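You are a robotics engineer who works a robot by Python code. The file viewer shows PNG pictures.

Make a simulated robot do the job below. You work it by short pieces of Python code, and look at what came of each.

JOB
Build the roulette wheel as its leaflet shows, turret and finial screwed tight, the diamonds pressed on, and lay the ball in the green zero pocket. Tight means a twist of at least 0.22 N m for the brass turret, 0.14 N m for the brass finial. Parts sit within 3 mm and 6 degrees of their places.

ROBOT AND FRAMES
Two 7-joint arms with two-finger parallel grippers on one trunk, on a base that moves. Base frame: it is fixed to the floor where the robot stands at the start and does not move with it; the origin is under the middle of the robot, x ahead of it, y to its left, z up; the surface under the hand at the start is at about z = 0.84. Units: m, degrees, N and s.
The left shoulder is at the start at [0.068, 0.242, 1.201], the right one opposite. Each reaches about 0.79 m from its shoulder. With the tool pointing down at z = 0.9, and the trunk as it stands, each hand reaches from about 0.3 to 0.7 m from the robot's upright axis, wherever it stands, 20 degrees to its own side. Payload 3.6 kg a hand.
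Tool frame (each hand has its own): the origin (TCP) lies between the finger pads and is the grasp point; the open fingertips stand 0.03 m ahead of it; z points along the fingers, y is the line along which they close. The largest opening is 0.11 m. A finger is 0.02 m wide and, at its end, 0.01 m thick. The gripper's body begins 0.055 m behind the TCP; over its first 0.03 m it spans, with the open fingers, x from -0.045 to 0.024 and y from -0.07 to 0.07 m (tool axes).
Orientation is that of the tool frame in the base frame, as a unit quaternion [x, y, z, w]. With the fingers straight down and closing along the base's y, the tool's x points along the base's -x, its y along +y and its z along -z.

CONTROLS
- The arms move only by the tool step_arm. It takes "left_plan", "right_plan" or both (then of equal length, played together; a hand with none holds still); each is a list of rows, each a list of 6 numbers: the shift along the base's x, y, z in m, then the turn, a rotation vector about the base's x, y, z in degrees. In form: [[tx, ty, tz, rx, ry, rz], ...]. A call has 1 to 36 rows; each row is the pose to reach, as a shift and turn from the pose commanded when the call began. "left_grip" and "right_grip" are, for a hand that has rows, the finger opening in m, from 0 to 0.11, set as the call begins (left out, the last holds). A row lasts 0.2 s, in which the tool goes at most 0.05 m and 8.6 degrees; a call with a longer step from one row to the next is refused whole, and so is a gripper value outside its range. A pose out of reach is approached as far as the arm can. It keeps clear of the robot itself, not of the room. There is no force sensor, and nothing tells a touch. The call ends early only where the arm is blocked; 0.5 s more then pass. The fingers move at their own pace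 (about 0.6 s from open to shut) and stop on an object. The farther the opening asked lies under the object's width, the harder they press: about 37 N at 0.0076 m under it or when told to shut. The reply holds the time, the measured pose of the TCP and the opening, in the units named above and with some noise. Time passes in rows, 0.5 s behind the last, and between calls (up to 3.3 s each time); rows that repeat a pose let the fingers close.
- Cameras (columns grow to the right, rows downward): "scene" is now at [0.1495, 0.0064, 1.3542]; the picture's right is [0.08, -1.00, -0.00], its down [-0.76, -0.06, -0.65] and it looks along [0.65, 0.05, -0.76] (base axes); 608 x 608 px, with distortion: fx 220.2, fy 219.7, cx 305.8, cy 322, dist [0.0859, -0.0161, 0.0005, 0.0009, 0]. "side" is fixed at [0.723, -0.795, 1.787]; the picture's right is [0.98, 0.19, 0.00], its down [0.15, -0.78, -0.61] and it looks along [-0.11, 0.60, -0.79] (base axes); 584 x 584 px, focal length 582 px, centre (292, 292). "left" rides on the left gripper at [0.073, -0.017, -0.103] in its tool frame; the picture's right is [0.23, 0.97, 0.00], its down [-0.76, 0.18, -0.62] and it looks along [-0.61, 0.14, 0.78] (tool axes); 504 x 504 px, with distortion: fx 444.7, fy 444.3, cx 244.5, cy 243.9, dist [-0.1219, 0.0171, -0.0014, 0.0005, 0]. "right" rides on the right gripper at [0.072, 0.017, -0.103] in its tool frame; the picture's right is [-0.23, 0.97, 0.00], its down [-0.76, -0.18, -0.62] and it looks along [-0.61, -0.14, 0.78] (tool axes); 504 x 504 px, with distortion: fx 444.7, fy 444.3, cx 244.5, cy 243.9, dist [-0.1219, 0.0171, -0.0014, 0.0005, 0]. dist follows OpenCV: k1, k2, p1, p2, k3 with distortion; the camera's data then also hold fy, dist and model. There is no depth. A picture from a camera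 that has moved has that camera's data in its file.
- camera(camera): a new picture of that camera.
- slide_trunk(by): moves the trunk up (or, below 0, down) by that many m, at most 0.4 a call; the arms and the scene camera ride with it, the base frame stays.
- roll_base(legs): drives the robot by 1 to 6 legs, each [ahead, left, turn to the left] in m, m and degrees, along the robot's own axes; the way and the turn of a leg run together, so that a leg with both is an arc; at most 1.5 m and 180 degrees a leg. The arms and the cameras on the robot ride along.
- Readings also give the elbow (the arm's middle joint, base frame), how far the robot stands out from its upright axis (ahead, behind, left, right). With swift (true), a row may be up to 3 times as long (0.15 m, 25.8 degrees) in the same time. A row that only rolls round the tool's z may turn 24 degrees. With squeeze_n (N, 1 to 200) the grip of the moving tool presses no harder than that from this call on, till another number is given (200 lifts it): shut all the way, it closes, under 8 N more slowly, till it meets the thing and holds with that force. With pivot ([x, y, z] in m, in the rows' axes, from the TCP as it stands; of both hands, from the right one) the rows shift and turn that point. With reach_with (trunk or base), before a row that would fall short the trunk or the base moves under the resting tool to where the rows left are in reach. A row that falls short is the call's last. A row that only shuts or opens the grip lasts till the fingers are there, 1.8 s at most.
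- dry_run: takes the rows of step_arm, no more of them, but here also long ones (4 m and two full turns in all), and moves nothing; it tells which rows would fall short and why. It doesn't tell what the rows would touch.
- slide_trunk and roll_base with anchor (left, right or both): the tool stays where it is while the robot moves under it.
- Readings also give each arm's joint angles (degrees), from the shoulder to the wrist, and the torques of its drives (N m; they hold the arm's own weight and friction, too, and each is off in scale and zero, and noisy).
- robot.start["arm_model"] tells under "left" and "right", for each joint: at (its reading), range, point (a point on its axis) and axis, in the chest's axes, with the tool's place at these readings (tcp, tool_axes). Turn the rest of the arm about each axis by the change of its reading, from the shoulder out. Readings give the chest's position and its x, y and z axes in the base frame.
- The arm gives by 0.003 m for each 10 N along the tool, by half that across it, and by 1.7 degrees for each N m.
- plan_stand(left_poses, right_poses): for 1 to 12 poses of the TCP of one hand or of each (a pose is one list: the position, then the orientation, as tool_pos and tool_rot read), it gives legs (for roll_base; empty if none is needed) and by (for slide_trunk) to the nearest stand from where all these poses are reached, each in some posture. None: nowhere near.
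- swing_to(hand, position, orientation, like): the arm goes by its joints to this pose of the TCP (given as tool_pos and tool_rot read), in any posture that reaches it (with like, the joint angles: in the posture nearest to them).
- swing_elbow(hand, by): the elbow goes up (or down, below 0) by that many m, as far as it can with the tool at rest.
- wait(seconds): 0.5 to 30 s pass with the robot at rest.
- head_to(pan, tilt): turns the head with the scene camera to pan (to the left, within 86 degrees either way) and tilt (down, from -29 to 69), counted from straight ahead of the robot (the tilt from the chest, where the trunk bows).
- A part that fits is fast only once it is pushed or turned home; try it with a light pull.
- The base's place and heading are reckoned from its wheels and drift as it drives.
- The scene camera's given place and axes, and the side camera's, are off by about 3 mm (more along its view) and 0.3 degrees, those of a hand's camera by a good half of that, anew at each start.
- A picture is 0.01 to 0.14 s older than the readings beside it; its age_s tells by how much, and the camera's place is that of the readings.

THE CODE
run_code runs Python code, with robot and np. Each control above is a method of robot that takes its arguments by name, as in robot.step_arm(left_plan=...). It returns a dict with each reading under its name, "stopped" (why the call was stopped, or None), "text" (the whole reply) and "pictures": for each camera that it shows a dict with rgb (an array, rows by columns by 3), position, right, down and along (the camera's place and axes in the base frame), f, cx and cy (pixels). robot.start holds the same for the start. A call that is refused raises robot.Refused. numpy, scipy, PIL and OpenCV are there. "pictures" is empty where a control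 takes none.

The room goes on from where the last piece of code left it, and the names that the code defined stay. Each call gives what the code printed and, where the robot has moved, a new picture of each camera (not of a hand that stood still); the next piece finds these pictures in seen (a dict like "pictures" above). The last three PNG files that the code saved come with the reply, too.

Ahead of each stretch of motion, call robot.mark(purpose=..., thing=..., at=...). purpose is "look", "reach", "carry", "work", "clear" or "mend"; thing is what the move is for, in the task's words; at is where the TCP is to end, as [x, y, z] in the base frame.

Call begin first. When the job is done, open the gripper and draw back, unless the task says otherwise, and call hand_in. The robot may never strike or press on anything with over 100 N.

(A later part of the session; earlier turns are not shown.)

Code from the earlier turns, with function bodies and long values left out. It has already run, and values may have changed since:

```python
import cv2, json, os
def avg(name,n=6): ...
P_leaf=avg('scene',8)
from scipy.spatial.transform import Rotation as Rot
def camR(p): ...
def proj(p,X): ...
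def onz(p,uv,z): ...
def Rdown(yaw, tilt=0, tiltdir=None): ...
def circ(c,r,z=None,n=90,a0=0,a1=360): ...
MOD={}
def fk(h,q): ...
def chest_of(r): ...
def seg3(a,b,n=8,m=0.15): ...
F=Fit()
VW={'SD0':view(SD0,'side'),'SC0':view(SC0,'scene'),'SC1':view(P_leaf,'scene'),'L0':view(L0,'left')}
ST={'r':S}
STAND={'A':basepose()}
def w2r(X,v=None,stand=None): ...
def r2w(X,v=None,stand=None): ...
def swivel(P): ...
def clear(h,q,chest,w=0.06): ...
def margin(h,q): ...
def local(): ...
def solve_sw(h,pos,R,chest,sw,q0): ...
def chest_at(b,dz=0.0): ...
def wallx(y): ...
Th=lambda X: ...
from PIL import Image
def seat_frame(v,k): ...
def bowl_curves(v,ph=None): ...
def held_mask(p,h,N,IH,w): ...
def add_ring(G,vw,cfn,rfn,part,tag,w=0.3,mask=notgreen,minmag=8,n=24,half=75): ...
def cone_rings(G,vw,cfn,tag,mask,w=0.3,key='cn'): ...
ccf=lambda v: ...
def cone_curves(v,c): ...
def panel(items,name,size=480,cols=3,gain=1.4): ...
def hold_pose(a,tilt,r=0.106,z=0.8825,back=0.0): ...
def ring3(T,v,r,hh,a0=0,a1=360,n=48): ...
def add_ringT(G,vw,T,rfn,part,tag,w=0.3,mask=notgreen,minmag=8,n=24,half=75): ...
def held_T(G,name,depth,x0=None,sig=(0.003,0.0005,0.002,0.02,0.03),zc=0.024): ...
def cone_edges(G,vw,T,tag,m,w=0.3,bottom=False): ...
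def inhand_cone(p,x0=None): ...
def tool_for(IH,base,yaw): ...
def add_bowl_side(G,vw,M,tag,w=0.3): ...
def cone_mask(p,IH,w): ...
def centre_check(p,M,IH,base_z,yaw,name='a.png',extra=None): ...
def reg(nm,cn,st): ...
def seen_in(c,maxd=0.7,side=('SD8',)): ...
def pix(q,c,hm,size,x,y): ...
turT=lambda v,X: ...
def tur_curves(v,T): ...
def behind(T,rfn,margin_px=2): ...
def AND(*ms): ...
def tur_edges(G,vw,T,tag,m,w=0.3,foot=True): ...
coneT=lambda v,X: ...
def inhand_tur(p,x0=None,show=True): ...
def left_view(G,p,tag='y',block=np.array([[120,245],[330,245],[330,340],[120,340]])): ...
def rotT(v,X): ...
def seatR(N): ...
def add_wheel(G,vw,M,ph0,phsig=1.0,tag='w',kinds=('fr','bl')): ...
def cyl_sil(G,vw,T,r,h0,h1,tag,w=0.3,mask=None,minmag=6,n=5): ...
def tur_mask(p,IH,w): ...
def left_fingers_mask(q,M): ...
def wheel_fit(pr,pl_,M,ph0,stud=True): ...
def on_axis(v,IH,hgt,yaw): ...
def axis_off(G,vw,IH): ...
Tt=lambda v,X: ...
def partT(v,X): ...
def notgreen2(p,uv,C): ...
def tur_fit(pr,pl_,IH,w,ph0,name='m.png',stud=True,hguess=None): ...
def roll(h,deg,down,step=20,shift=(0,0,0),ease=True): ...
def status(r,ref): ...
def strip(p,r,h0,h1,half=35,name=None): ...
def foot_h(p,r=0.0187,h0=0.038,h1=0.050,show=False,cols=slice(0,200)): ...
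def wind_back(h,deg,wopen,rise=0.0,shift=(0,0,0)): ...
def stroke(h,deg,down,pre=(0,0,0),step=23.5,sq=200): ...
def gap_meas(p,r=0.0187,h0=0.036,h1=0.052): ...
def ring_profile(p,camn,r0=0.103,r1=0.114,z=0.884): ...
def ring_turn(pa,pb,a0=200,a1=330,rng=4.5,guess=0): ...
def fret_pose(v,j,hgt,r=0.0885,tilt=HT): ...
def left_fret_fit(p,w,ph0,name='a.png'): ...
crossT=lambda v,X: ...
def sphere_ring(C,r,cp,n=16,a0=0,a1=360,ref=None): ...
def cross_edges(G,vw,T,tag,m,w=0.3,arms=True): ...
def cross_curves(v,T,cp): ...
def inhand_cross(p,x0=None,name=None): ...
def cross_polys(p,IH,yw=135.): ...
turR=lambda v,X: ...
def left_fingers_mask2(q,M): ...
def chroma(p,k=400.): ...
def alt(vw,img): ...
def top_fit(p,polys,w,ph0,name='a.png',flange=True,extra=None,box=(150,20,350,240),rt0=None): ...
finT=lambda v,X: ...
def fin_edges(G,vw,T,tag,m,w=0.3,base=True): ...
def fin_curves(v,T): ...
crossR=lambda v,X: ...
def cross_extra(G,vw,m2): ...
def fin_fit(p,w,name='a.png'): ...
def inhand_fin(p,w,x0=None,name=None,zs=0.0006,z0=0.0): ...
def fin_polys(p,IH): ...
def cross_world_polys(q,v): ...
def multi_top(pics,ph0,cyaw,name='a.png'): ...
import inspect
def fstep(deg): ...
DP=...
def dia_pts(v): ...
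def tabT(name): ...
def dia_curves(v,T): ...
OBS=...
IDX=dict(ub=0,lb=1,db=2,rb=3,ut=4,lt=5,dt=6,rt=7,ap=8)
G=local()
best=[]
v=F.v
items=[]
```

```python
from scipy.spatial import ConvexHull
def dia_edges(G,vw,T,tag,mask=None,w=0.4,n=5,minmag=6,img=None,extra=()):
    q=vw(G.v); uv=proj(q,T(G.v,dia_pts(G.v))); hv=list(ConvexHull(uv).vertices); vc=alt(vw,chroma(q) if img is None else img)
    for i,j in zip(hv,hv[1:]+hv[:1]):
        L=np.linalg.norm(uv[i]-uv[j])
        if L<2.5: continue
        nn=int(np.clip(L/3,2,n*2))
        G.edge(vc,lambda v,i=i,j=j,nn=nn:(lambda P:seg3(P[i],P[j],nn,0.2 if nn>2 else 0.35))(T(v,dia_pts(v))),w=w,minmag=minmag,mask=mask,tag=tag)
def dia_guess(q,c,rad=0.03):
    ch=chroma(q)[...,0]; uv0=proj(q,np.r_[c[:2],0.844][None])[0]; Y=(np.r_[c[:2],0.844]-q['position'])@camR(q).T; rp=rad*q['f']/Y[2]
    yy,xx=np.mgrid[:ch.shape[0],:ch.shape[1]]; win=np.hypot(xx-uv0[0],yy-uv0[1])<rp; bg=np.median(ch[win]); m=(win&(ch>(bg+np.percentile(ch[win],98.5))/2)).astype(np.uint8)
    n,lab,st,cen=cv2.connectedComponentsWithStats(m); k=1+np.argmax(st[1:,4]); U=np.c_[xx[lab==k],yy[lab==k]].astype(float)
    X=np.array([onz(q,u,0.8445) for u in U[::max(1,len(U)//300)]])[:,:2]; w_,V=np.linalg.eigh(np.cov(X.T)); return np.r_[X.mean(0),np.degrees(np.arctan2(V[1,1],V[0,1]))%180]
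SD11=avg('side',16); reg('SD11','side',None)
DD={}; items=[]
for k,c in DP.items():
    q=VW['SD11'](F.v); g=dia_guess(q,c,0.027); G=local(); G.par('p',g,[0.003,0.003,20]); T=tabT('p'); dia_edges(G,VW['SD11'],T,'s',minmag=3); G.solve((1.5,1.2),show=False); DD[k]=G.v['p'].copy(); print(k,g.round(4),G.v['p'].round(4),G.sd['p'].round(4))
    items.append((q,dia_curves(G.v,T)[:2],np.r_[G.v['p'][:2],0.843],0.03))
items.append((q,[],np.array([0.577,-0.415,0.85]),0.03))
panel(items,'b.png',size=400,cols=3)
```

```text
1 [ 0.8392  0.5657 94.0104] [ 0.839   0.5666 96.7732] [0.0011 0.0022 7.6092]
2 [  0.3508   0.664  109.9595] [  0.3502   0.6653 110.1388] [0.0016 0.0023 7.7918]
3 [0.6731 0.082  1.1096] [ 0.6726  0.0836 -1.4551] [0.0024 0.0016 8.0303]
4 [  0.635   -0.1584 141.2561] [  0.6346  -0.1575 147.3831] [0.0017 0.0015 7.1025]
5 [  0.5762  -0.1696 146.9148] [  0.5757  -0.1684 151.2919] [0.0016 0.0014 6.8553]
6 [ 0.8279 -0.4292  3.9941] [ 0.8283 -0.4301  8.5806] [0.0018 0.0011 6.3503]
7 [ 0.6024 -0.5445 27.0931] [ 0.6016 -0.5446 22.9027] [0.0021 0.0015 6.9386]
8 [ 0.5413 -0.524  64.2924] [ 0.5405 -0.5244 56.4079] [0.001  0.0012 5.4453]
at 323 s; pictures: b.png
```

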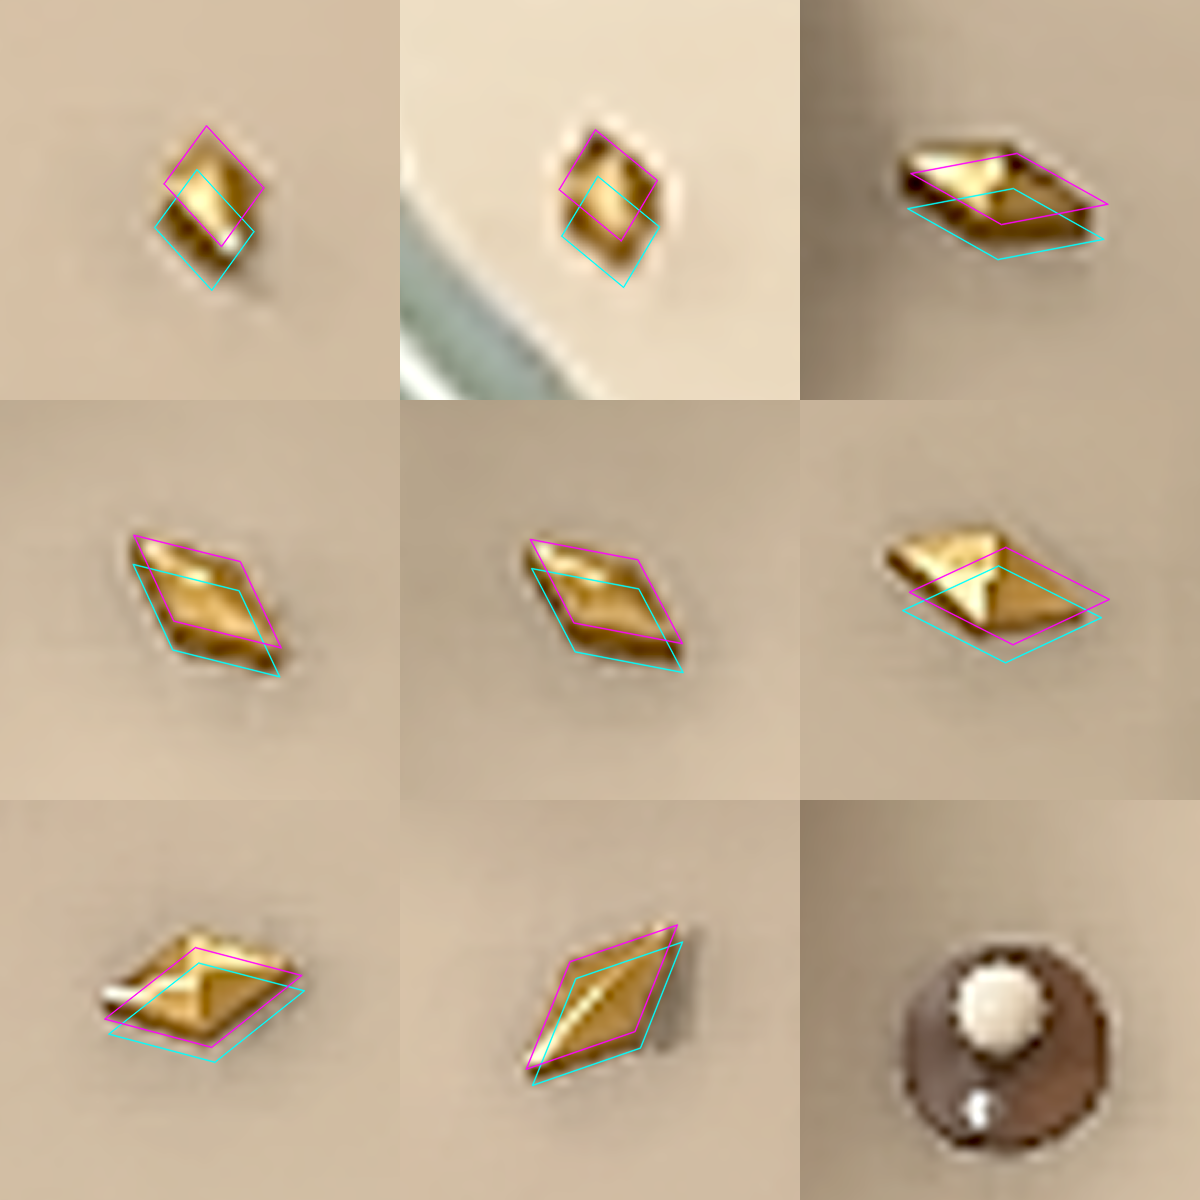

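```python
items=[]
init={1:[0.839,0.5675,110],2:[0.3502,0.668,111],3:[0.6705,0.0856,171.7],4:[0.6347,-0.1573,148],5:[0.5757,-0.168,150],6:[0.8255,-0.427,176],7:[0.601,-0.5425,25],8:[0.5405,-0.5244,58]}
for k,g in init.items():
    q=VW['SD11'](F.v); G=local(); G.par('p',g,[0.003,0.003,20]); T=tabT('p'); dia_edges(G,VW['SD11'],T,'s',minmag=5,img=q['_f']); G.solve((1.3,1.2),show=False); DD[k]=G.v['p'].copy(); print(k,G.v['p'].round(4),G.sd['p'].round(4))
    items.append((q,dia_curves(G.v,T)[:2],np.r_[G.v['p'][:2],0.843],0.03))
panel(items,'b.png',size=360,cols=4)
```

```text
1 [  0.8392   0.5675 109.0704] [0.0012 0.0023 7.6632]
2 [  0.3499   0.6676 111.101 ] [0.0015 0.0022 7.7332]
3 [  0.6708   0.0848 172.6863] [0.0021 0.0013 7.3391]
4 [  0.6344  -0.1576 149.6016] [0.0018 0.0017 7.7726]
5 [  0.5756  -0.1688 155.5797] [0.0017 0.0014 6.7815]
6 [  0.8255  -0.4278 173.4302] [0.0014 0.0008 5.8948]
7 [ 0.6013 -0.5427 24.6057] [0.0013 0.0009 5.3189]
8 [ 0.5396 -0.5247 57.2898] [0.0015 0.0013 5.9457]
at 323 s; pictures: b.png
```

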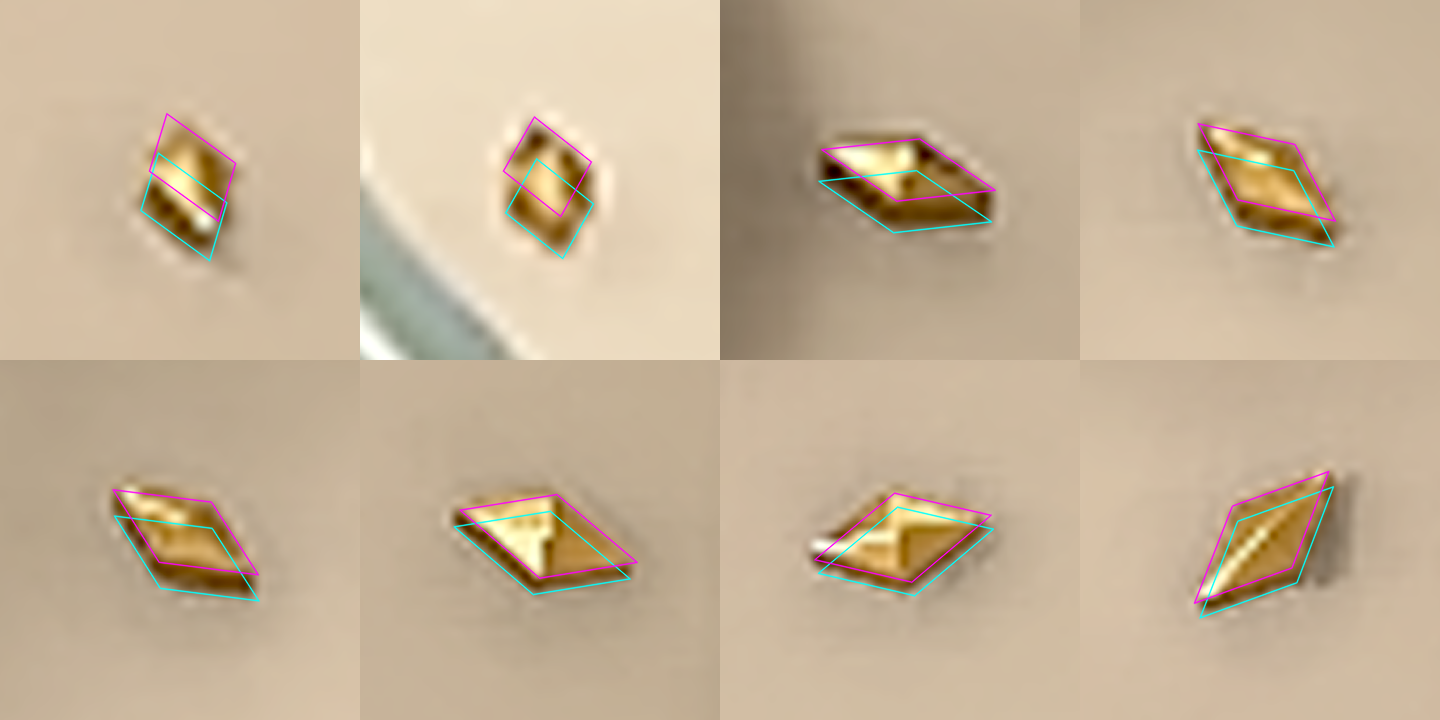

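```python
DD[2]=np.array([0.3502,0.6685,111.2]); DD[3]=np.array([0.6705,0.0856,171.7]); DD[4]=np.array([0.6347,-0.1573,148.3])
SA=np.degrees(np.arctan2(0.0075,0.015))
def seat_ang(v,k): return v['ph'][0]+45*k+(90 if k%2==0 else 0)
ch=chest_of(ST['r']); q0=np.array(ST['r']['right_joint angles']); print(q0,swivel(fk('right',q0)[2]))
import time
t0=time.time()
def table(h,pos,th,ch,qs,sws,w=0.028):
    for c in (1,-1):
        for fl in (0,180):
            y=(th+c*SA+fl+180)%360-180; row=[]
            for sw in sws:
                best=None
                for q_ in qs:
                    q,e=solve_sw(h,pos,Rdown(y),ch,sw,q_)[:2]
                    if e<0.002:
                        cl=clear(h,q,ch,w); m=margin(h,q); s='%3d/%3d/%2dj%d(%4d)'%(cl[0]*1000,min(cl[2]*1000,999),m[0],m[1],q[6])
                        if best is None or m[0]>best[0]: best=(m[0],s)
                row.append(best[1] if best else ' '*18)
            print('   c%+d yaw %4d: '%(c,y),' | '.join(row))
print(solve_sw('right',np.r_[DD[4][:2],0.872],Rdown(-150),ch,60,q0),time.time()-t0)
```

```text
[  74.9   48.4  -85.   128.4 -141.4  109.9   77.8] -95.56927649411762
(array([  91.6305,    3.0106, -227.8175,  112.0528,  -51.4702,  -62.0556,   97.9785]), np.float64(3.984769351494363e-05)) 0.03581094741821289
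at 323 s; pictures: none, as the robot has not moved
```

```python
print(MOD['right']['lo'],MOD['right']['hi'],MOD['left']['lo'],MOD['left']['hi'])
def wrapq(h,q):
    m=MOD[h]; mid=(m['lo']+m['hi'])/2; return (q-mid+180)%360-180+mid
def table(h,pos,th,ch,qs,sws,w=0.028):
    for c in (1,-1):
        for fl in (0,180):
            y=(th+c*SA+fl+180)%360-180; row=[]
            for sw in sws:
                best=None
                for q_ in qs:
                    q,e=solve_sw(h,pos,Rdown(y),ch,sw,q_)[:2]; q=wrapq(h,q)
                    if e<0.002:
                        cl=clear(h,q,ch,w); m=margin(h,q); s='%3d/%3d/%3dj%d(%4d)'%(cl[0]*1000,min(cl[2]*1000,999),m[0],m[1],q[6])
                        if best is None or m[0]>best[0]: best=(m[0],s)
                row.append(best[1] if best else ' '*19)
            print('   c%+d yaw %4d: '%(c,y),' | '.join(row))
sws=[-35,-50,-65,-80,-95,-110]; print(sws)
qs=[q0,np.array([92,122,-117,73,-101,75,-14.])]
for k in (4,5,6,7,8):
    print('d',k); table('right',w2r(np.r_[DD[k][:2],0.872]),DD[k][2],ch,qs,sws)
for k in (7,0,1,2,3,4,6):
    print('seat',k); table('right',w2r(seat_frame(F.v,k)[0]+[0,0,0.033]),seat_ang(F.v,k),ch,qs[:1],sws)
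```

```text
[ -66.  -23. -147.    2. -164. -164. -172.] [170. 147. 147. 144. 164. 164. 172.] [ -66.  -23. -147.    2. -164. -164. -172.] [170. 147. 147. 144. 164. 164. 172.]
[-35, -50, -65, -80, -95, -110]
d 4
   c+1 yaw  174:  130/127/ 20j1(  90) | 120/127/ 29j1(  80) | 104/127/ -6j3(  70) |  78/127/ 25j1(  59) |  39/127/ 17j5(  48) |  -9/127/  5j5(  34)
   c+1 yaw   -5:  110/202/ 20j1( -89) | 110/204/ 30j1( -99) | 104/204/ -6j3(-109) |  78/204/ 25j1(-120) |  39/204/ 17j5(-131) |  -9/204/  5j5(-145)
   c-1 yaw  121:  127/188/ 20j1( 144) | 120/188/ 29j1( 133) | 104/188/ -6j3( 123) |  78/188/ 25j1( 112) |  39/188/ 17j5( 101) |  -9/188/  5j5(  88)
   c-1 yaw  -58:  130/185/ 20j1( -35) | 120/185/ 30j1( -46) | 104/185/ -6j3( -56) |  78/185/ 25j1( -67) |  39/185/ 17j5( -78) |  -9/185/  5j5( -91)
d 5
   c+1 yaw -177:  103/183/ 21j4( 104) | 103/183/ 21j4(  87) | 102/183/  0j3(  73) |  71/183/ 12j1(  59) |  20/183/ 10j5(  46) | -38/183/  0j5(  31)
   c+1 yaw    2:   47/206/ 20j4( -75) |  47/225/ 20j4( -92) |  47/252/  0j3(-106) |  47/263/ 12j1(-120) |  19/263/ 10j5(-133) | -38/263/  0j5(-148)
   c-1 yaw  129:   70/206/ 14j7( 157) |  70/225/ 21j4( 140) |  70/235/  0j3( 126) |  70/235/ 12j1( 112) |  20/235/ 10j5(  99) | -38/235/  0j5(  84)
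   c-1 yaw  -50:   79/206/ 20j4( -22) |  79/225/ 20j4( -39) |  79/246/  0j3( -53) |  71/246/ 12j1( -66) |  19/246/ 10j5( -80) | -38/246/  0j5( -95)
d 6
   c+1 yaw -160:   68/-81/ 14j4( -60) |  67/-81/-30j1( -58) |  65/-81/-24j1( -58) |  64/-81/ 14j4( -58) |  62/-81/ 14j4( -59) |  60/-81/ 14j4( -60)
   c+1 yaw   19:   68/ -5/ 14j4( 119) |  67/ -5/-30j1( 121) |  65/ -5/-24j1( 121) |  64/ -5/ 14j4( 121) |  62/ -5/ 14j4( 120) |  60/ -5/ 14j4( 119)
   c-1 yaw  146:   67/-55/ 13j4(  -7) |  67/-55/-30j1(  -6) |  65/-55/-25j1(  -5) |  64/-55/ 13j4(  -5) |  62/-55/ 13j4(  -6) |  60/-55/ 13j4(  -7)
   c-1 yaw  -33:   68/ -9/  0j7( 172) |  67/ -9/-30j1( 174) |  65/ -9/-24j1( 174) |  64/ -9/ -2j7( 174) |  62/ -9/ -1j7( 173) |  60/ -9/  0j7( 172)
d 7
   c+1 yaw   51:   89/195/  5j3( 104) |  64/195/  9j3( 108) |  38/195/  9j2( 107) |   9/195/  3j2( 103) | -20/195/  4j1(  97) | -48/195/ 13j1(  88)
   c+1 yaw -128:   89/160/  5j3( -75) |  64/160/  9j3( -71) |  38/160/  9j2( -72) |   9/160/  3j2( -76) | -20/160/  4j1( -82) | -48/160/ 13j1( -91)
   c-1 yaw   -1:   89/215/  5j3( 157) |  64/215/  9j3( 161) |  38/215/  9j2( 160) |   9/215/  3j2( 156) | -20/215/  4j1( 150) | -48/215/ 13j1( 141)
   c-1 yaw  178:   89/136/  5j3( -22) |  64/136/  9j3( -18) |  38/136/  9j2( -19) |   9/136/  3j2( -23) | -20/136/  4j1( -29) | -48/136/ 13j1( -38)
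d 8
   c+1 yaw   83:   49/254/  5j3(  85) |  31/254/  6j2(  85) |   7/254/ -1j2(  82) | -17/254/ -7j2(  75) | -40/254/  1j1(  67) | -41/254/ 11j1(  56)
   c+1 yaw  -96:   49/255/  5j3( -94) |  31/255/  6j2( -94) |   7/255/ -1j2( -97) | -17/255/ -7j2(-104) | -40/255/  1j1(-112) | -41/255/ 11j1(-123)
   c-1 yaw   30:   49/268/  5j3( 138) |  31/268/  6j2( 139) |   7/268/ -1j2( 135) | -17/268/ -7j2( 128) | -40/268/  1j1( 120) | -41/268/ 11j1( 109)
   c-1 yaw -149:   49/204/  5j3( -41) |  31/204/  6j2( -40) |   7/204/ -1j2( -44) | -17/204/ -7j2( -51) | -40/204/  1j1( -59) | -41/204/ 11j1( -70)
seat 7
   c+1 yaw    0:  137/218/-18j3( -70) | 131/198/ -5j3( -77) | 116/191/ 14j3( -85) |  97/196/ 28j4( -95) |  69/213/ 19j5(-106) |  37/241/  5j5(-120)
   c+1 yaw -179:  137/205/-18j3( 109) | 131/198/ -5j3( 102) | 116/191/ 14j3(  94) |  97/196/ 28j4(  84) |  69/205/ 19j5(  73) |  37/205/  5j5(  59)
   c-1 yaw  -52:  137/218/-18j3( -17) | 131/198/ -5j3( -24) | 116/191/ 14j3( -32) |  97/196/ 28j4( -41) |  69/213/ 19j5( -53) |  37/241/  5j5( -67)
   c-1 yaw  127:  137/218/-18j3( 162) | 131/198/ -5j3( 155) | 116/191/ 14j3( 147) |  97/196/ 28j4( 137) |  69/213/ 19j5( 126) |  37/241/  5j5( 112)
seat 0
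   c+1 yaw  135:  137/247/ -7j3( 136) | 127/223/  5j3( 137) | 113/209/ 22j3( 133) |  94/206/ 39j5( 127) |  69/215/ 25j5( 118) |  43/235/  9j5( 107)
   c+1 yaw  -44:  137/248/ -7j3( -43) | 127/223/  5j3( -42) | 113/209/ 22j3( -46) |  94/206/ 39j5( -52) |  69/215/ 25j5( -61) |  43/235/  9j5( -72)
   c-1 yaw   82:  137/248/ -7j3(-170) | 127/223/  2j7(-169) | 113/209/  0j7(-172) |  94/206/ -7j7(-179) |  69/215/  0j7( 171) |  43/235/  9j5( 160)
   c-1 yaw  -97:  137/248/ -7j3(   9) | 127/223/  5j3(  10) | 113/209/ 22j3(   7) |  94/206/ 39j5(   0) |  69/215/ 25j5(  -8) |  43/235/  9j5( -19)
seat 1
   c+1 yaw   90:  137/300/ -1j7(-173) | 125/272/  0j7(-171) | 108/253/ -2j7(-174) |  87/246/ -7j7(-179) |  64/250/  0j7( 172) |  32/267/ 10j7( 161)
   c+1 yaw  -89:  137/300/ -1j3(   6) | 125/272/ 11j3(   8) | 108/253/ 26j3(   5) |  87/246/ 41j5(   0) |  64/250/ 26j5(  -7) |  32/267/ 10j5( -18)
   c-1 yaw   37:  137/300/ -1j3(-120) | 125/272/ 11j3(-118) | 108/253/ 26j3(-121) |  87/246/ 41j5(-126) |  64/250/ 26j5(-134) |  32/267/ 10j5(-144)
   c-1 yaw -142:  137/293/ -1j3(  59) | 125/272/ 11j3(  61) | 108/253/ 26j3(  58) |  87/246/ 41j5(  53) |  64/250/ 26j5(  45) |  32/267/ 10j5(  35)
seat 2
   c+1 yaw -134:  137/352/  2j3(  73) | 129/316/ 13j3(  73) | 111/292/ 25j3(  69) |  86/280/ 38j5(  63) |  60/282/ 23j5(  54) |  25/297/  7j5(  42)
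   c+1 yaw   45:  137/352/  2j3(-106) | 129/316/ 13j3(-106) | 111/292/ 25j3(-110) |  86/280/ 38j5(-116) |  60/282/ 23j5(-125) |  25/297/  7j5(-137)
   c-1 yaw  172:  137/352/  2j3( 126) | 129/316/ 13j3( 126) | 111/292/ 25j3( 122) |  86/280/ 38j5( 116) |  60/282/ 23j5( 107) |  25/297/  7j5(  95)
   c-1 yaw   -7:  137/352/  2j3( -53) | 129/316/ 13j3( -53) | 111/292/ 25j3( -57) |  86/280/ 38j5( -63) |  60/282/ 23j5( -72) |  25/297/  7j5( -84)
seat 3
   c+1 yaw -179:  137/383/  4j3( 154) | 134/338/ 13j3( 147) | 115/306/ 23j3( 140) |  86/289/ 29j5( 130) |  54/287/ 16j5( 119) |  14/301/  1j5( 104)
   c+1 yaw    0:  137/383/  4j3( -25) | 134/338/ 13j3( -31) | 115/306/ 23j3( -39) |  86/289/ 29j5( -49) |  54/287/ 16j5( -60) |  14/301/  1j5( -75)
   c-1 yaw  127:  137/383/  4j3(-152) | 134/338/ 13j3(-158) | 115/306/  5j7(-166) |  86/289/ -4j7(-176) |  54/287/  0j7( 172) |  14/301/  1j5( 157)
   c-1 yaw  -52:  137/383/  4j3(  27) | 134/338/ 13j3(  21) | 115/306/ 23j3(  13) |  86/289/ 29j5(   3) |  54/287/ 16j5(  -7) |  14/301/  1j5( -22)
seat 4
   c+1 yaw  -44:  115/372/  0j3(  53) | 115/320/  7j3(  37) | 110/283/  9j4(  24) |  81/261/  9j4(  10) |  48/258/  5j5(  -4) |  12/272/ -7j5( -21)
   c+1 yaw  135:   53/371/  0j3(-126) |  53/320/  7j3(-142) |  53/283/  9j4(-155) |  53/261/  2j7(-169) |  48/258/ -3j7( 175) |  12/272/ -7j5( 158)
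   c-1 yaw  -97:  116/372/  0j3( 106) | 116/320/  7j3(  90) | 110/283/  9j4(  77) |  81/261/  9j4(  63) |  48/258/  5j5(  48) |  12/272/ -7j5(  31)
   c-1 yaw   82:  101/371/  0j3( -73) | 101/320/  7j3( -89) | 101/283/  9j4(-102) |  81/261/  9j4(-116) |  48/258/  5j5(-131) |  12/272/ -7j5(-148)
seat 6
   c+1 yaw   45:  -11/211/-23j3( -80) | -11/194/-12j3( -97) | -11/192/  5j3(-112) | -11/205/  7j4(-126) | -11/231/  7j5(-141) | -11/270/ -4j5(-157)
   c+1 yaw -134:   40/211/-23j3(  99) |  40/194/-12j3(  82) |  40/192/  5j3(  67) |  40/205/  7j4(  53) |  35/231/  7j5(  38) |  21/270/ -4j5(  22)
   c-1 yaw   -7:   40/211/-23j3( -27) |  40/194/-12j3( -44) |  40/192/  5j3( -59) |  40/205/  7j4( -73) |  35/231/  7j5( -87) |  21/270/ -4j5(-104)
   c-1 yaw  172:   41/211/-23j3( 152) |  40/194/-12j3( 135) |  40/192/  5j3( 120) |  40/205/  7j4( 106) |  35/231/  7j5(  91) |  21/270/ -4j5(  75)
at 323 s; pictures: none, as the robot has not moved
```

```python
print(STAND, {k:F.v['d_'+k] for k in STAND if 'd_'+k in F.v}); r=ST['r']; print({k:r[k] for k in r if 'stand' in k or 'out' in k})
ql=np.array(r['left_joint angles']); print(ql,swivel(fk('left',ql)[2]))
qsl=[ql,np.array([74.9,48.4,-85.,128.4,-141.4,109.9,0])*[1,1,1,1,1,1,1],np.array([60,40,-80,110,90,-80,0.])]
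for b in [(0.11,0.27,-45),(0.11,0.27,-35)]:
    chL=chest_at(b,0.075); print('==',b)
    for k in (1,2,3):
        print('d',k); table('left',np.r_[DD[k][:2],0.872],DD[k][2],chL,qsl,[45,60,75,90,105])
    for k in (4,5,6):
        print('seat',k); table('left',seat_frame(F.v,k)[0]+[0,0,0.033],seat_ang(F.v,k),chL,qsl,[45,60,75,90,105])
```

```text
{'A': array([0.073 , 0.0342, 0.1   ]), 'R': array([ 0.0965, -0.0912, 54.5   ]), 'R2': array([ 0.1044,  0.1255, 50.1   ]), 'A2': array([0.0896, 0.0807, 8.5   ]), 'R3': array([ 0.0958, -0.0886, 54.6   ])} {'A': array([ 0.0003, -0.0007, -0.0007]), 'R': array([-0.0007,  0.0005, -0.0018]), 'R2': array([-0.0002,  0.0008, -0.0015]), 'A2': array([-0.0001,  0.0004, -0.0025]), 'R3': array([-0.0018,  0.0012, -0.004 ])}
{"right joints allow a turn about the tool's z of": [110.0, -270.0], 'stands out': [0.421, 0.325, 0.384, 0.52]}
[ 48.8  20.2 -78.6  99.6  79.8 -60.   -9.1] 117.3340447663268
== (0.11, 0.27, -45)
d 1
   c+1 yaw  135:  496/-25/ 30j3( -64) | 496/-25/ 33j4( -62) | 496/-25/ 33j4( -62) | 496/-25/ 33j4( -64) | 496/-25/ 31j5( -67)
   c+1 yaw  -44:  496/ 29/ 30j3( 115) | 496/ 29/ 33j4( 117) | 496/ 29/ 33j4( 117) | 496/ 29/ 33j4( 115) | 496/ 29/ 33j4( -16)
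   c-1 yaw   82:  496/ 19/ 30j3(-117) | 496/ 19/ 33j4(-115) | 496/ 19/ 33j4(-115) | 496/ 19/ 33j4(-117) | 496/ 19/ 33j4( 109)
   c-1 yaw  -97:  496/ 20/ 14j5( -82) | 496/ 20/ 33j4(  64) | 496/ 20/ 33j4(  64) | 496/ 20/ 33j4(  62) | 496/ 20/ 33j4( -70)
d 2
   c+1 yaw  137:  496/467/-14j2( -35) | 496/467/-21j1( 159) | 496/467/-12j1( 155) | 496/467/ -2j1( 152) | 496/467/  8j1( 149)
   c+1 yaw  -42:  496/525/-14j2( 144) | 496/525/-21j1( -20) | 496/525/-12j1( -24) | 496/525/ -2j1( -27) | 496/525/  8j1( -30)
   c-1 yaw   84:  496/514/-14j2( -88) | 496/514/-21j1( 106) | 496/514/-12j1( 102) | 496/514/ -2j1(  99) | 496/514/  8j1(  96)
   c-1 yaw  -95:  496/514/-14j2(  91) | 496/514/-21j1( -73) | 496/514/-12j1( -77) | 496/514/ -2j1( -80) | 496/514/  8j1( -83)
d 3
   c+1 yaw -161:  265/122/  6j3( -69) | 265/122/ 22j3( -62) | 265/122/ 39j3( -58) | 265/122/ 58j3( -56) | 265/122/ 57j2( -55)
   c+1 yaw   18:  203/182/  6j3( 110) | 203/182/ 22j3( 117) | 203/182/ 39j3( 121) | 203/182/ 48j7( 123) | 203/182/ 47j7( 124)
   c-1 yaw  145:  265/109/  6j3(-122) | 265/109/ 22j3(-116) | 265/109/ 39j3(-111) | 265/109/ 58j3(-109) | 265/109/ 57j2(-108)
   c-1 yaw  -34:  265/176/  6j3(  57) | 265/176/ 22j3(  63) | 265/176/ 39j3(  68) | 265/176/ 58j3(  70) | 265/176/ 57j2(  71)
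seat 4
   c+1 yaw  -44:  116/366/ 13j2( -78) | 116/334/ 20j2( -84) | 116/315/ 26j2( -92) | 116/312/ 30j2( 134) | 116/323/ 32j2( 136)
   c+1 yaw  135:   77/366/ 13j2( 101) |  77/334/ 20j2(  95) |  77/315/ 26j2(  87) |  77/311/ 30j2( -45) |  77/323/ 32j2( -43)
   c-1 yaw  -97:  116/366/ 13j2(-131) | 116/334/ 20j2(-137) | 116/315/ 26j2(  79) | 116/312/ 30j2(  81) | 116/323/ 32j2(  83)
   c-1 yaw   82:   69/366/ 13j2(  48) |  69/334/ 20j2(  42) |  69/315/ 26j2(  34) |  69/312/ 30j2( -98) |  69/323/ 32j2( -96)
seat 5
   c+1 yaw  -89:   32/355/ 12j3(  53) |  32/330/ 21j2(  60) |  32/317/ 26j2(  64) |  32/316/ 28j2(  67) |  32/328/ 29j2(  69)
   c+1 yaw   90:  -26/354/ 12j3(-126) | -26/330/ 21j2(  23) | -26/317/ 26j2(  18) | -26/316/ 28j2(  11) | -26/328/ 29j2(-110)
   c-1 yaw -142:    9/354/ 12j3(   0) |   9/330/ 21j2(   6) |   9/317/ 26j2(  11) |   9/316/ 28j2( 138) |   9/328/ 29j2(  16)
   c-1 yaw   37:   22/354/ 12j3( -27) |  22/330/ 21j2( -29) |  22/317/ 26j2( -34) |  22/316/ 28j2( -41) |  22/328/ 13j5( -51)
seat 6
   c+1 yaw   45:   -7/317/ 10j3( -41) |  -7/298/ 23j3( -41) |  -7/290/ 34j2( -45) |  -7/292/ 33j5( -51) |  -7/303/ 16j5( -59)
   c+1 yaw -134:   39/317/ 10j3( -11) |  39/299/ 23j3(  -4) |  39/290/ 34j2( 134) |  39/292/ 36j2(   3) |  39/303/ 36j2(   5)
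   c-1 yaw   -7:   33/317/ 10j3( 115) |  33/299/ 23j3( 122) |  33/290/ 34j2( -98) |  33/292/ 36j2( 130) |  33/304/ 35j2( 132)
   c-1 yaw  172:   39/284/ 10j3( -64) |  39/284/ 23j3( -57) |  39/284/ 34j2(  81) |  39/284/ 36j2( -49) |  39/284/ 36j2( -47)
== (0.11, 0.27, -35)
d 1
   c+1 yaw  135:  533/-23/  9j4( -74) | 533/-23/  9j4( 149) | 533/-23/  9j4( -73) | 533/-23/  9j4( -74) | 533/-23/  9j4( -74)
   c+1 yaw  -44:  533/ 31/  9j4( 105) | 533/ 31/  9j4( 105) | 533/ 31/  9j4( 106) | 533/ 31/  8j4( -39) | 533/ 31/  9j4( -27)
   c-1 yaw   82:  533/ 21/  9j4(-127) | 533/ 21/  9j4(  96) | 533/ 21/  9j4(-127) | 533/ 21/  9j4(-127) | 533/ 21/  9j4(  99)
   c-1 yaw  -97:  533/ 22/  9j4(  52) | 533/ 22/  9j4( -83) | 533/ 22/  9j4(  52) | 533/ 22/  9j4(  52) | 533/ 22/  9j4(  51)
d 2
   c+1 yaw  137:  533/467/  1j3( -19) | 533/467/ -7j2( -36) | 533/467/-12j1( 168) | 533/467/ -3j1( 163) | 533/467/  6j1( 159)
   c+1 yaw  -42:  533/525/  1j3(   3) | 533/525/ -7j2( 143) | 533/525/-12j1( -11) | 533/525/ -3j1( -16) | 533/525/  6j1( -20)
   c-1 yaw   84:  533/514/  1j3( 130) | 533/514/ -7j2( -89) | 533/514/-12j1( 115) | 533/514/ -3j1( 110) | 533/514/  6j1( 106)
   c-1 yaw  -95:  533/514/  1j3( -49) | 533/514/ -7j2(  90) | 533/514/-12j1( -64) | 533/514/ -3j1( -69) | 533/514/  6j1( -73)
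d 3
   c+1 yaw -161:  265/122/  9j3(  70) | 265/122/ 23j3( -72) | 265/122/ 38j3( -68) | 265/122/ 40j2( -65) | 265/122/ 40j2( -64)
   c+1 yaw   18:  203/182/  9j3(-109) | 203/182/ 23j3( 107) | 203/182/ 38j3( 111) | 203/182/ 40j2( 114) | 203/182/ 40j2( 115)
   c-1 yaw  145:  265/109/  9j3(  17) | 265/109/ 23j3(-125) | 265/109/ 38j3(-121) | 265/109/ 40j2(-118) | 265/109/ 40j2(-117)
   c-1 yaw  -34:  265/176/  9j3(-162) | 265/176/ 23j3(  54) | 265/176/ 38j3(  58) | 265/176/ 40j2(  61) | 265/176/ 40j2(  62)
seat 4
   c+1 yaw  -44:  116/387/  5j2( -91) | 116/358/ 11j2( -95) | 116/342/ 17j2(-102) | 116/341/ 21j2(-111) | 116/353/ 23j2( 127)
   c+1 yaw  135:   77/387/  5j2(  88) |  77/358/ 11j2(  84) |  77/342/ 17j2(  77) |  77/341/ 21j2(  68) |  77/353/ 23j2( -52)
   c-1 yaw  -97:  116/387/  5j2(-144) | 116/358/ 11j2(-148) | 116/342/ 17j2(  70) | 116/341/ 21j2(  72) | 116/353/ 23j2(  74)
   c-1 yaw   82:   69/387/  5j2(  35) |  69/358/ 11j2(  31) |  69/342/ 17j2(  24) |  69/341/ 21j2(  15) |  69/353/ 23j2(-105)
seat 5
   c+1 yaw  -89:   32/387/  4j2(-167) |  32/367/  9j2(  50) |  32/357/ 13j2(  54) |  32/357/ 16j2(  57) |  32/368/ 16j2(  59)
   c+1 yaw   90:  -26/387/  4j2(  12) | -26/367/  9j2(  12) | -26/357/ 13j2(   8) | -26/357/ 16j2(   2) | -26/368/ 16j2(-120)
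   c-1 yaw -142:    9/387/  4j2( 139) |   9/367/  9j2( 139) |   9/357/ 13j2( 135) |   9/357/ 16j2( 129) |   9/368/ 16j2(   6)
   c-1 yaw   37:   22/387/  4j2( -40) |  22/367/  9j2( -40) |  22/357/ 13j2( -44) |  22/357/ 16j2( -50) |  22/367/ 15j5( -58)
seat 6
   c+1 yaw   45:   -7/346/ 11j2( -54) |  -7/345/ 15j2( -54) |  -7/339/ 18j2( -56) |  -7/340/ 20j2( -60) |  -7/346/ 18j5( -67)
   c+1 yaw -134:   39/337/ 11j2( 125) |  39/337/ 15j2( 125) |  39/337/ 18j2( 123) |  39/337/ 20j2( 119) |  39/337/ 20j2(  -4)
   c-1 yaw   -7:   33/359/ 11j2(-107) |  33/345/ 15j2(-107) |  33/339/ 18j2(-109) |  33/340/ 20j2(-113) |  33/350/ 20j2( 121)
   c-1 yaw  172:   39/284/ 11j2(  72) |  39/284/ 15j2(  72) |  39/284/ 18j2(  70) |  39/284/ 20j2(  66) |  39/284/ 20j2( -58)
at 323 s; pictures: none, as the robot has not moved
```

```python
def gpose(c,yaw,tilt=0,tipz=0.0022,z0=None,s=0.0):
    """tool pose whose fingertip edge centre is tipz over the level z0 at c"""
    R=Rdown(yaw,tilt,yaw); z0=F.v['tab'][0] if z0 is None else z0; a=np.radians(yaw)
    return np.r_[np.array(c[:2])+s*np.array([np.cos(a),np.sin(a)]),z0+tipz]-R.apply([0,0,0.03]),R
def row(h,pose,ch,qs,sws,w=0.028):
    out=[]
    for sw in sws:
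        best=None
        for q_ in qs:
            q,e=solve_sw(h,pose[0],pose[1],ch,sw,q_)[:2]; q=wrapq(h,q)
            if e<0.002:
                cl=clear(h,q,ch,w); m=margin(h,q); s='%3d%s/%3d/%3dj%d(%4d)'%(cl[0]*1000,cl[1][0],min(cl[2]*1000,999),m[0],m[1],q[6])
                if best is None or m[0]>best[0]: best=(m[0],s)
        out.append(best[1] if best else ' '*20)
    return ' | '.join(out)
qs=[np.array([92,122,-117,73,-101,75,-14.]),np.array([100,70,-110,100,-110,75,0.]),q0]
sws=[-25,-35,-45,-55,-65,-80]
for dz in (0.075,0.125):
    chx=chest_at(STAND['R3'],dz); print('dz',dz,chx[0].round(3),ch[0])
    for k,y,t in [(6,19.8,10),(6,-33,10),(6,19.8,14),(7,178,0),(7,-129,0),(7,51,0),(8,-149,0),(8,-149,10),(8,-96,0),(8,-96,10),(8,84,-10)]:
        print(' d%d yaw %4d t%3d'%(k,y,t),row('right',gpose(DD[k],y,t),chx,qs,sws))
    print(' ball           ',row('right',gpose([0.577,-0.415],-170,0,0.012),chx,qs,sws))
    for k,y in [(7,0),(0,-44),(1,-89),(2,-7),(3,0)]:
        print(' seat%d          '%k,row('right',gpose(seat_frame(F.v,k)[0],y,0,z0=0.8904),chx,qs,sws))
```

```text
dz 0.075 [ 0.112 -0.065  1.279] [ 0.1105 -0.0656  1.2801]
 d6 yaw   19 t 10  99u/ 15/ -4j1( 124) |  95u/ 15/ 21j1( 129) |  90u/ 15/ 17j1( 134) |  85u/ 15/-25j3( 136) |  76u/ 15/-18j3( 138) |  61u/ 14/ 27j1( 138)
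 d6 yaw  -33 t 10 106u/  9/ -2j1(-162) | 102u/  9/ 10j1(-157) |  96u/  9/ 12j1(-154) |  89u/  9/-22j3(-153) |  81u/  9/-18j3(-153) |  63u/  9/ 16j7(-155)
 d6 yaw   19 t 14 102u/ 21/-13j1( 121) |  98u/ 21/ -2j1( 128) |  93u/ 21/  3j1( 134) |  86u/ 21/  8j1( 138) |  75u/ 21/-10j3( 140) |  58u/ 21/ 21j1( 140)
 d7 yaw  178 t  0  99f/140/  3j3( -28) |  86f/140/  5j3( -21) |  70f/140/  8j3( -18) |  53f/140/ 11j3( -17) |  36f/140/  8j2( -18) |   8f/140/  2j2( -23)
 d7 yaw -129 t  0  99f/163/  3j3( -81) |  86f/163/  5j3( -74) |  70f/163/  8j3( -71) |  53f/163/ 11j3( -70) |  36f/163/  8j2( -71) |   8f/163/  2j2( -76)
 d7 yaw   51 t  0  99f/199/  3j3(  98) |  86f/199/  5j3( 105) |  70f/199/  8j3( 108) |  53f/199/ 11j3( 109) |  36f/199/  8j2( 107) |   8f/199/  2j2( 103)
 d8 yaw -149 t  0  58f/207/  3j3( -47) |  46f/207/  5j3( -41) |  34f/207/  7j2( -40) |  21f/207/  2j2( -42) |   5f/207/ -1j2( -45) | -19f/207/ -7j1( -51)
 d8 yaw -149 t 10  76h/184/  6j3( -34) |  71f/184/  7j3( -33) |  56f/184/  9j3( -34) |  40f/184/  8j2( -37) |  23f/184/  4j2( -41) |  -6f/184/ -2j2( -48)
 d8 yaw  -96 t  0  58f/258/  3j3(-100) |  46f/258/  5j3( -94) |  34f/258/  7j2( -93) |  21f/258/  2j2( -95) |   5f/258/ -1j2( -98) | -19f/258/ -8j1(-104)
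 d8 yaw  -96 t 10  63f/257/  5j3( -57) |  51f/257/  6j3( -63) |  38f/257/  8j3( -69) |  24f/257/  4j2( -75) |   6f/257/  0j2( -81) | -19f/257/ -7j2( -92)
 d8 yaw   84 t-10  55h/257/  5j3( 122) |  51f/257/  6j3( 116) |  38f/257/  8j3( 110) |  24f/257/  4j2( 104) |   6f/257/  0j2(  98) | -19f/257/ -7j2(  87)
 ball            101f/169/ 21j3(  22) |  90f/169/ 17j3(  18) |  77f/169/ 15j3(  14) |  60f/169/ 13j2(   9) |  41f/169/  8j2(   4) |   8f/169/  0j2(  -5)
 seat7           136u/236/ -2j2( -65) | 136u/217/  5j2( -68) | 133u/202/  3j1( -73) | 126u/193/  0j3( -78) | 115u/189/ 14j3( -84) |  97u/194/ 27j4( -93)
 seat0           136u/268/-13j2( -47) | 136u/246/ -6j2( -42) | 130u/229/  1j3( -41) | 122u/215/ 11j3( -42) | 112u/207/ 22j3( -45) |  93u/204/ 39j5( -52)
 seat1           136u/323/ -9j3(   1) | 136u/299/ -1j3(   6) | 128u/279/  7j3(   8) | 119u/263/ 16j3(   7) | 108u/252/ 26j3(   5) |  86u/244/ 41j5(   0)
 seat2           136u/380/ -4j3( -57) | 136u/351/  2j3( -53) | 133u/327/  9j3( -52) | 123u/306/ 17j3( -54) | 111u/291/ 25j3( -57) |  86u/280/ 38j5( -63)
 seat3           136u/418/  0j3( -22) | 136u/383/  4j3( -24) | 136u/352/ 10j3( -28) | 128u/327/ 16j3( -33) | 114u/307/ 23j3( -38) |  86u/289/ 29j5( -48)
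dz 0.125 [ 0.104 -0.077  1.329] [ 0.1105 -0.0656  1.2801]
 d6 yaw   19 t 10 104u/ 15/-25j1( 120) | 101u/ 15/ 22j4( 122) |  98u/ 15/-13j1( 124) |  95u/ 15/ -8j1( 126) |  91u/ 15/ 22j4( 127) |  85u/ 15/ 22j4( 127)
 d6 yaw  -33 t 10 120u/  9/  4j7(-167) | 116u/  9/-24j1(-163) | 111u/  9/-13j1(-161) | 105u/  9/ -5j1(-160) |  98u/  9/-11j3(-160) |  88u/  9/ 10j7(-161)
 d6 yaw   19 t 14 114u/ 21/-17j1( 119) | 110u/ 21/ 31j4( 123) | 105u/ 21/ 31j4( 127) | 100u/ 21/ -9j3( 130) |  93u/ 21/ 31j4( 131) |  80u/ 21/ 31j4( 132)
 d7 yaw  178 t  0 100f/140/-11j3( -25) |  88f/140/ -7j3( -19) |  75f/140/ -2j3( -17) |  59f/140/  1j3( -16) |  43f/140/  6j3( -18) |  19f/140/  4j2( -22)
 d7 yaw -129 t  0 100f/163/-11j3( -78) |  88f/163/ -7j3( -72) |  75f/163/ -2j3( -70) |  59f/163/  1j3( -69) |  43f/163/  6j3( -71) |  19f/163/  4j2( -75)
 d7 yaw   51 t  0 100f/199/-11j3( 101) |  88f/199/ -7j3( 107) |  75f/199/ -2j3( 109) |  59f/199/  1j3( 110) |  43f/199/  6j3( 108) |  19f/199/  4j2( 104)
 d8 yaw -149 t  0  59f/207/ -7j3( -40) |  48f/207/ -3j3( -36) |  37f/207/  0j3( -37) |  25f/207/  4j3( -39) |  10f/207/  0j2( -43) | -11f/207/ -2j1( -50)
 d8 yaw -149 t 10  76h/184/ -7j3( -30) |  73f/184/ -4j3( -30) |  59f/184/ -1j3( -32) |  44f/184/  2j3( -35) |  29f/184/  6j2( -39) |   2f/184/  0j1( -47)
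 d8 yaw  -96 t  0  59f/258/ -7j3( -93) |  48f/258/ -3j3( -89) |  37f/258/  0j3( -90) |  25f/258/  4j3( -92) |  10f/258/  0j2( -96) | -11f/258/ -2j1(-103)
 d8 yaw  -96 t 10  64h/257/ -6j3( -52) |  53f/257/ -3j3( -59) |  41f/257/  0j3( -66) |  28f/257/  2j3( -72) |  11f/257/  2j2( -79) | -12f/257/ -1j1( -90)
 d8 yaw   84 t-10  55h/257/ -6j3( 127) |  53f/257/ -3j3( 120) |  41f/257/  0j3( 113) |  28f/257/  2j3( 107) |  11f/257/  2j2( 100) | -12f/257/ -1j1(  89)
 ball            102f/169/  6j3(  29) |  92f/169/  3j3(  23) |  80f/169/  2j3(  18) |  64f/169/  3j3(  12) |  46f/169/  5j3(   6) |  16f/169/  2j2(  -3)
 seat7           146h/237/ -4j1( -64) | 146h/221/ -7j1( -68) | 146h/208/ -3j3( -73) | 141f/201/  7j3( -79) | 136f/200/ 21j3( -84) | 123f/208/ 29j5( -94)
 seat0           179u/272/-14j3( -50) | 173u/257/ -5j3( -45) | 167u/242/  3j3( -44) | 157u/231/ 13j3( -45) | 145u/225/ 25j3( -48) | 125u/225/ 39j5( -54)
 seat1           178u/336/-10j3(  -2) | 171u/316/ -2j3(   2) | 161u/298/  6j3(   4) | 151u/285/ 15j3(   4) | 139u/276/ 25j3(   2) | 115u/270/ 41j3(  -2)
 seat2           184u/394/ -8j3( -61) | 180u/368/  0j3( -57) | 170u/346/  6j3( -56) | 157u/328/ 15j3( -57) | 143u/314/ 23j3( -60) | 116u/304/ 37j3( -66)
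 seat3           184u/432/ -6j3( -22) | 184u/399/  0j3( -25) | 178u/369/  5j3( -29) | 164u/344/ 12j3( -34) | 148u/325/ 19j3( -40) | 117u/308/ 29j5( -49)
at 323 s; pictures: none, as the robot has not moved
```

```python
def boxc(t,R,z0=-0.055,z1=-0.085):
    c=[np.array([[-0.045,-0.07,z],[0.024,-0.07,z],[0.024,0.07,z],[-0.045,0.07,z],[-0.045,-0.07,z]]) for z in (z0,z1)]
    return [t+R.apply(x) for x in c]
r=ST['r']; reg('SCRb','scene','R3'); qs_=VW['SCRb'](F.v); qd=VW['SD11'](F.v); items=[]
for hh in ('right','left'):
    t_,R_=r2w(np.array(r[hh+'_tool_pos'])),Rot.from_quat(r[hh+'_tool_rot']); items.append((qs_,boxc(t_,R_),t_+R_.apply([0,0,-0.07]),0.13))
ys=np.linspace(-0.6,-0.2,5)
items.append((qd,[np.c_[wallx(ys),ys,0*ys+0.8393]],np.array([0.86,-0.43,0.84]),0.09))
items.append((qd,[],r2w(np.array(r['left_tool_pos']))+[0,0,0.08],0.15))
panel(items,'a.png',size=600,cols=2); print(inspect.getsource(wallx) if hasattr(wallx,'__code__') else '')
import glob,json
fs=sorted(glob.glob('pics/*_side.png'),key=lambda s:int(s.split('/')[1].split('_')[0])); print(len(fs),fs[:3])
Image.fromarray(np.hstack([np.array(Image.open(fs[0]).convert('RGB'))[:400,:400].repeat(2,0).repeat(2,1),np.array(Image.fromarray(P_leaf['rgb'][120:320,190:390]).resize((800,800),Image.BICUBIC))])).save('b.png')
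```

```text
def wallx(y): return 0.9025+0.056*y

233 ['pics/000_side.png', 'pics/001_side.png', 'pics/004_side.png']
at 323 s; pictures: a.png, b.png
```

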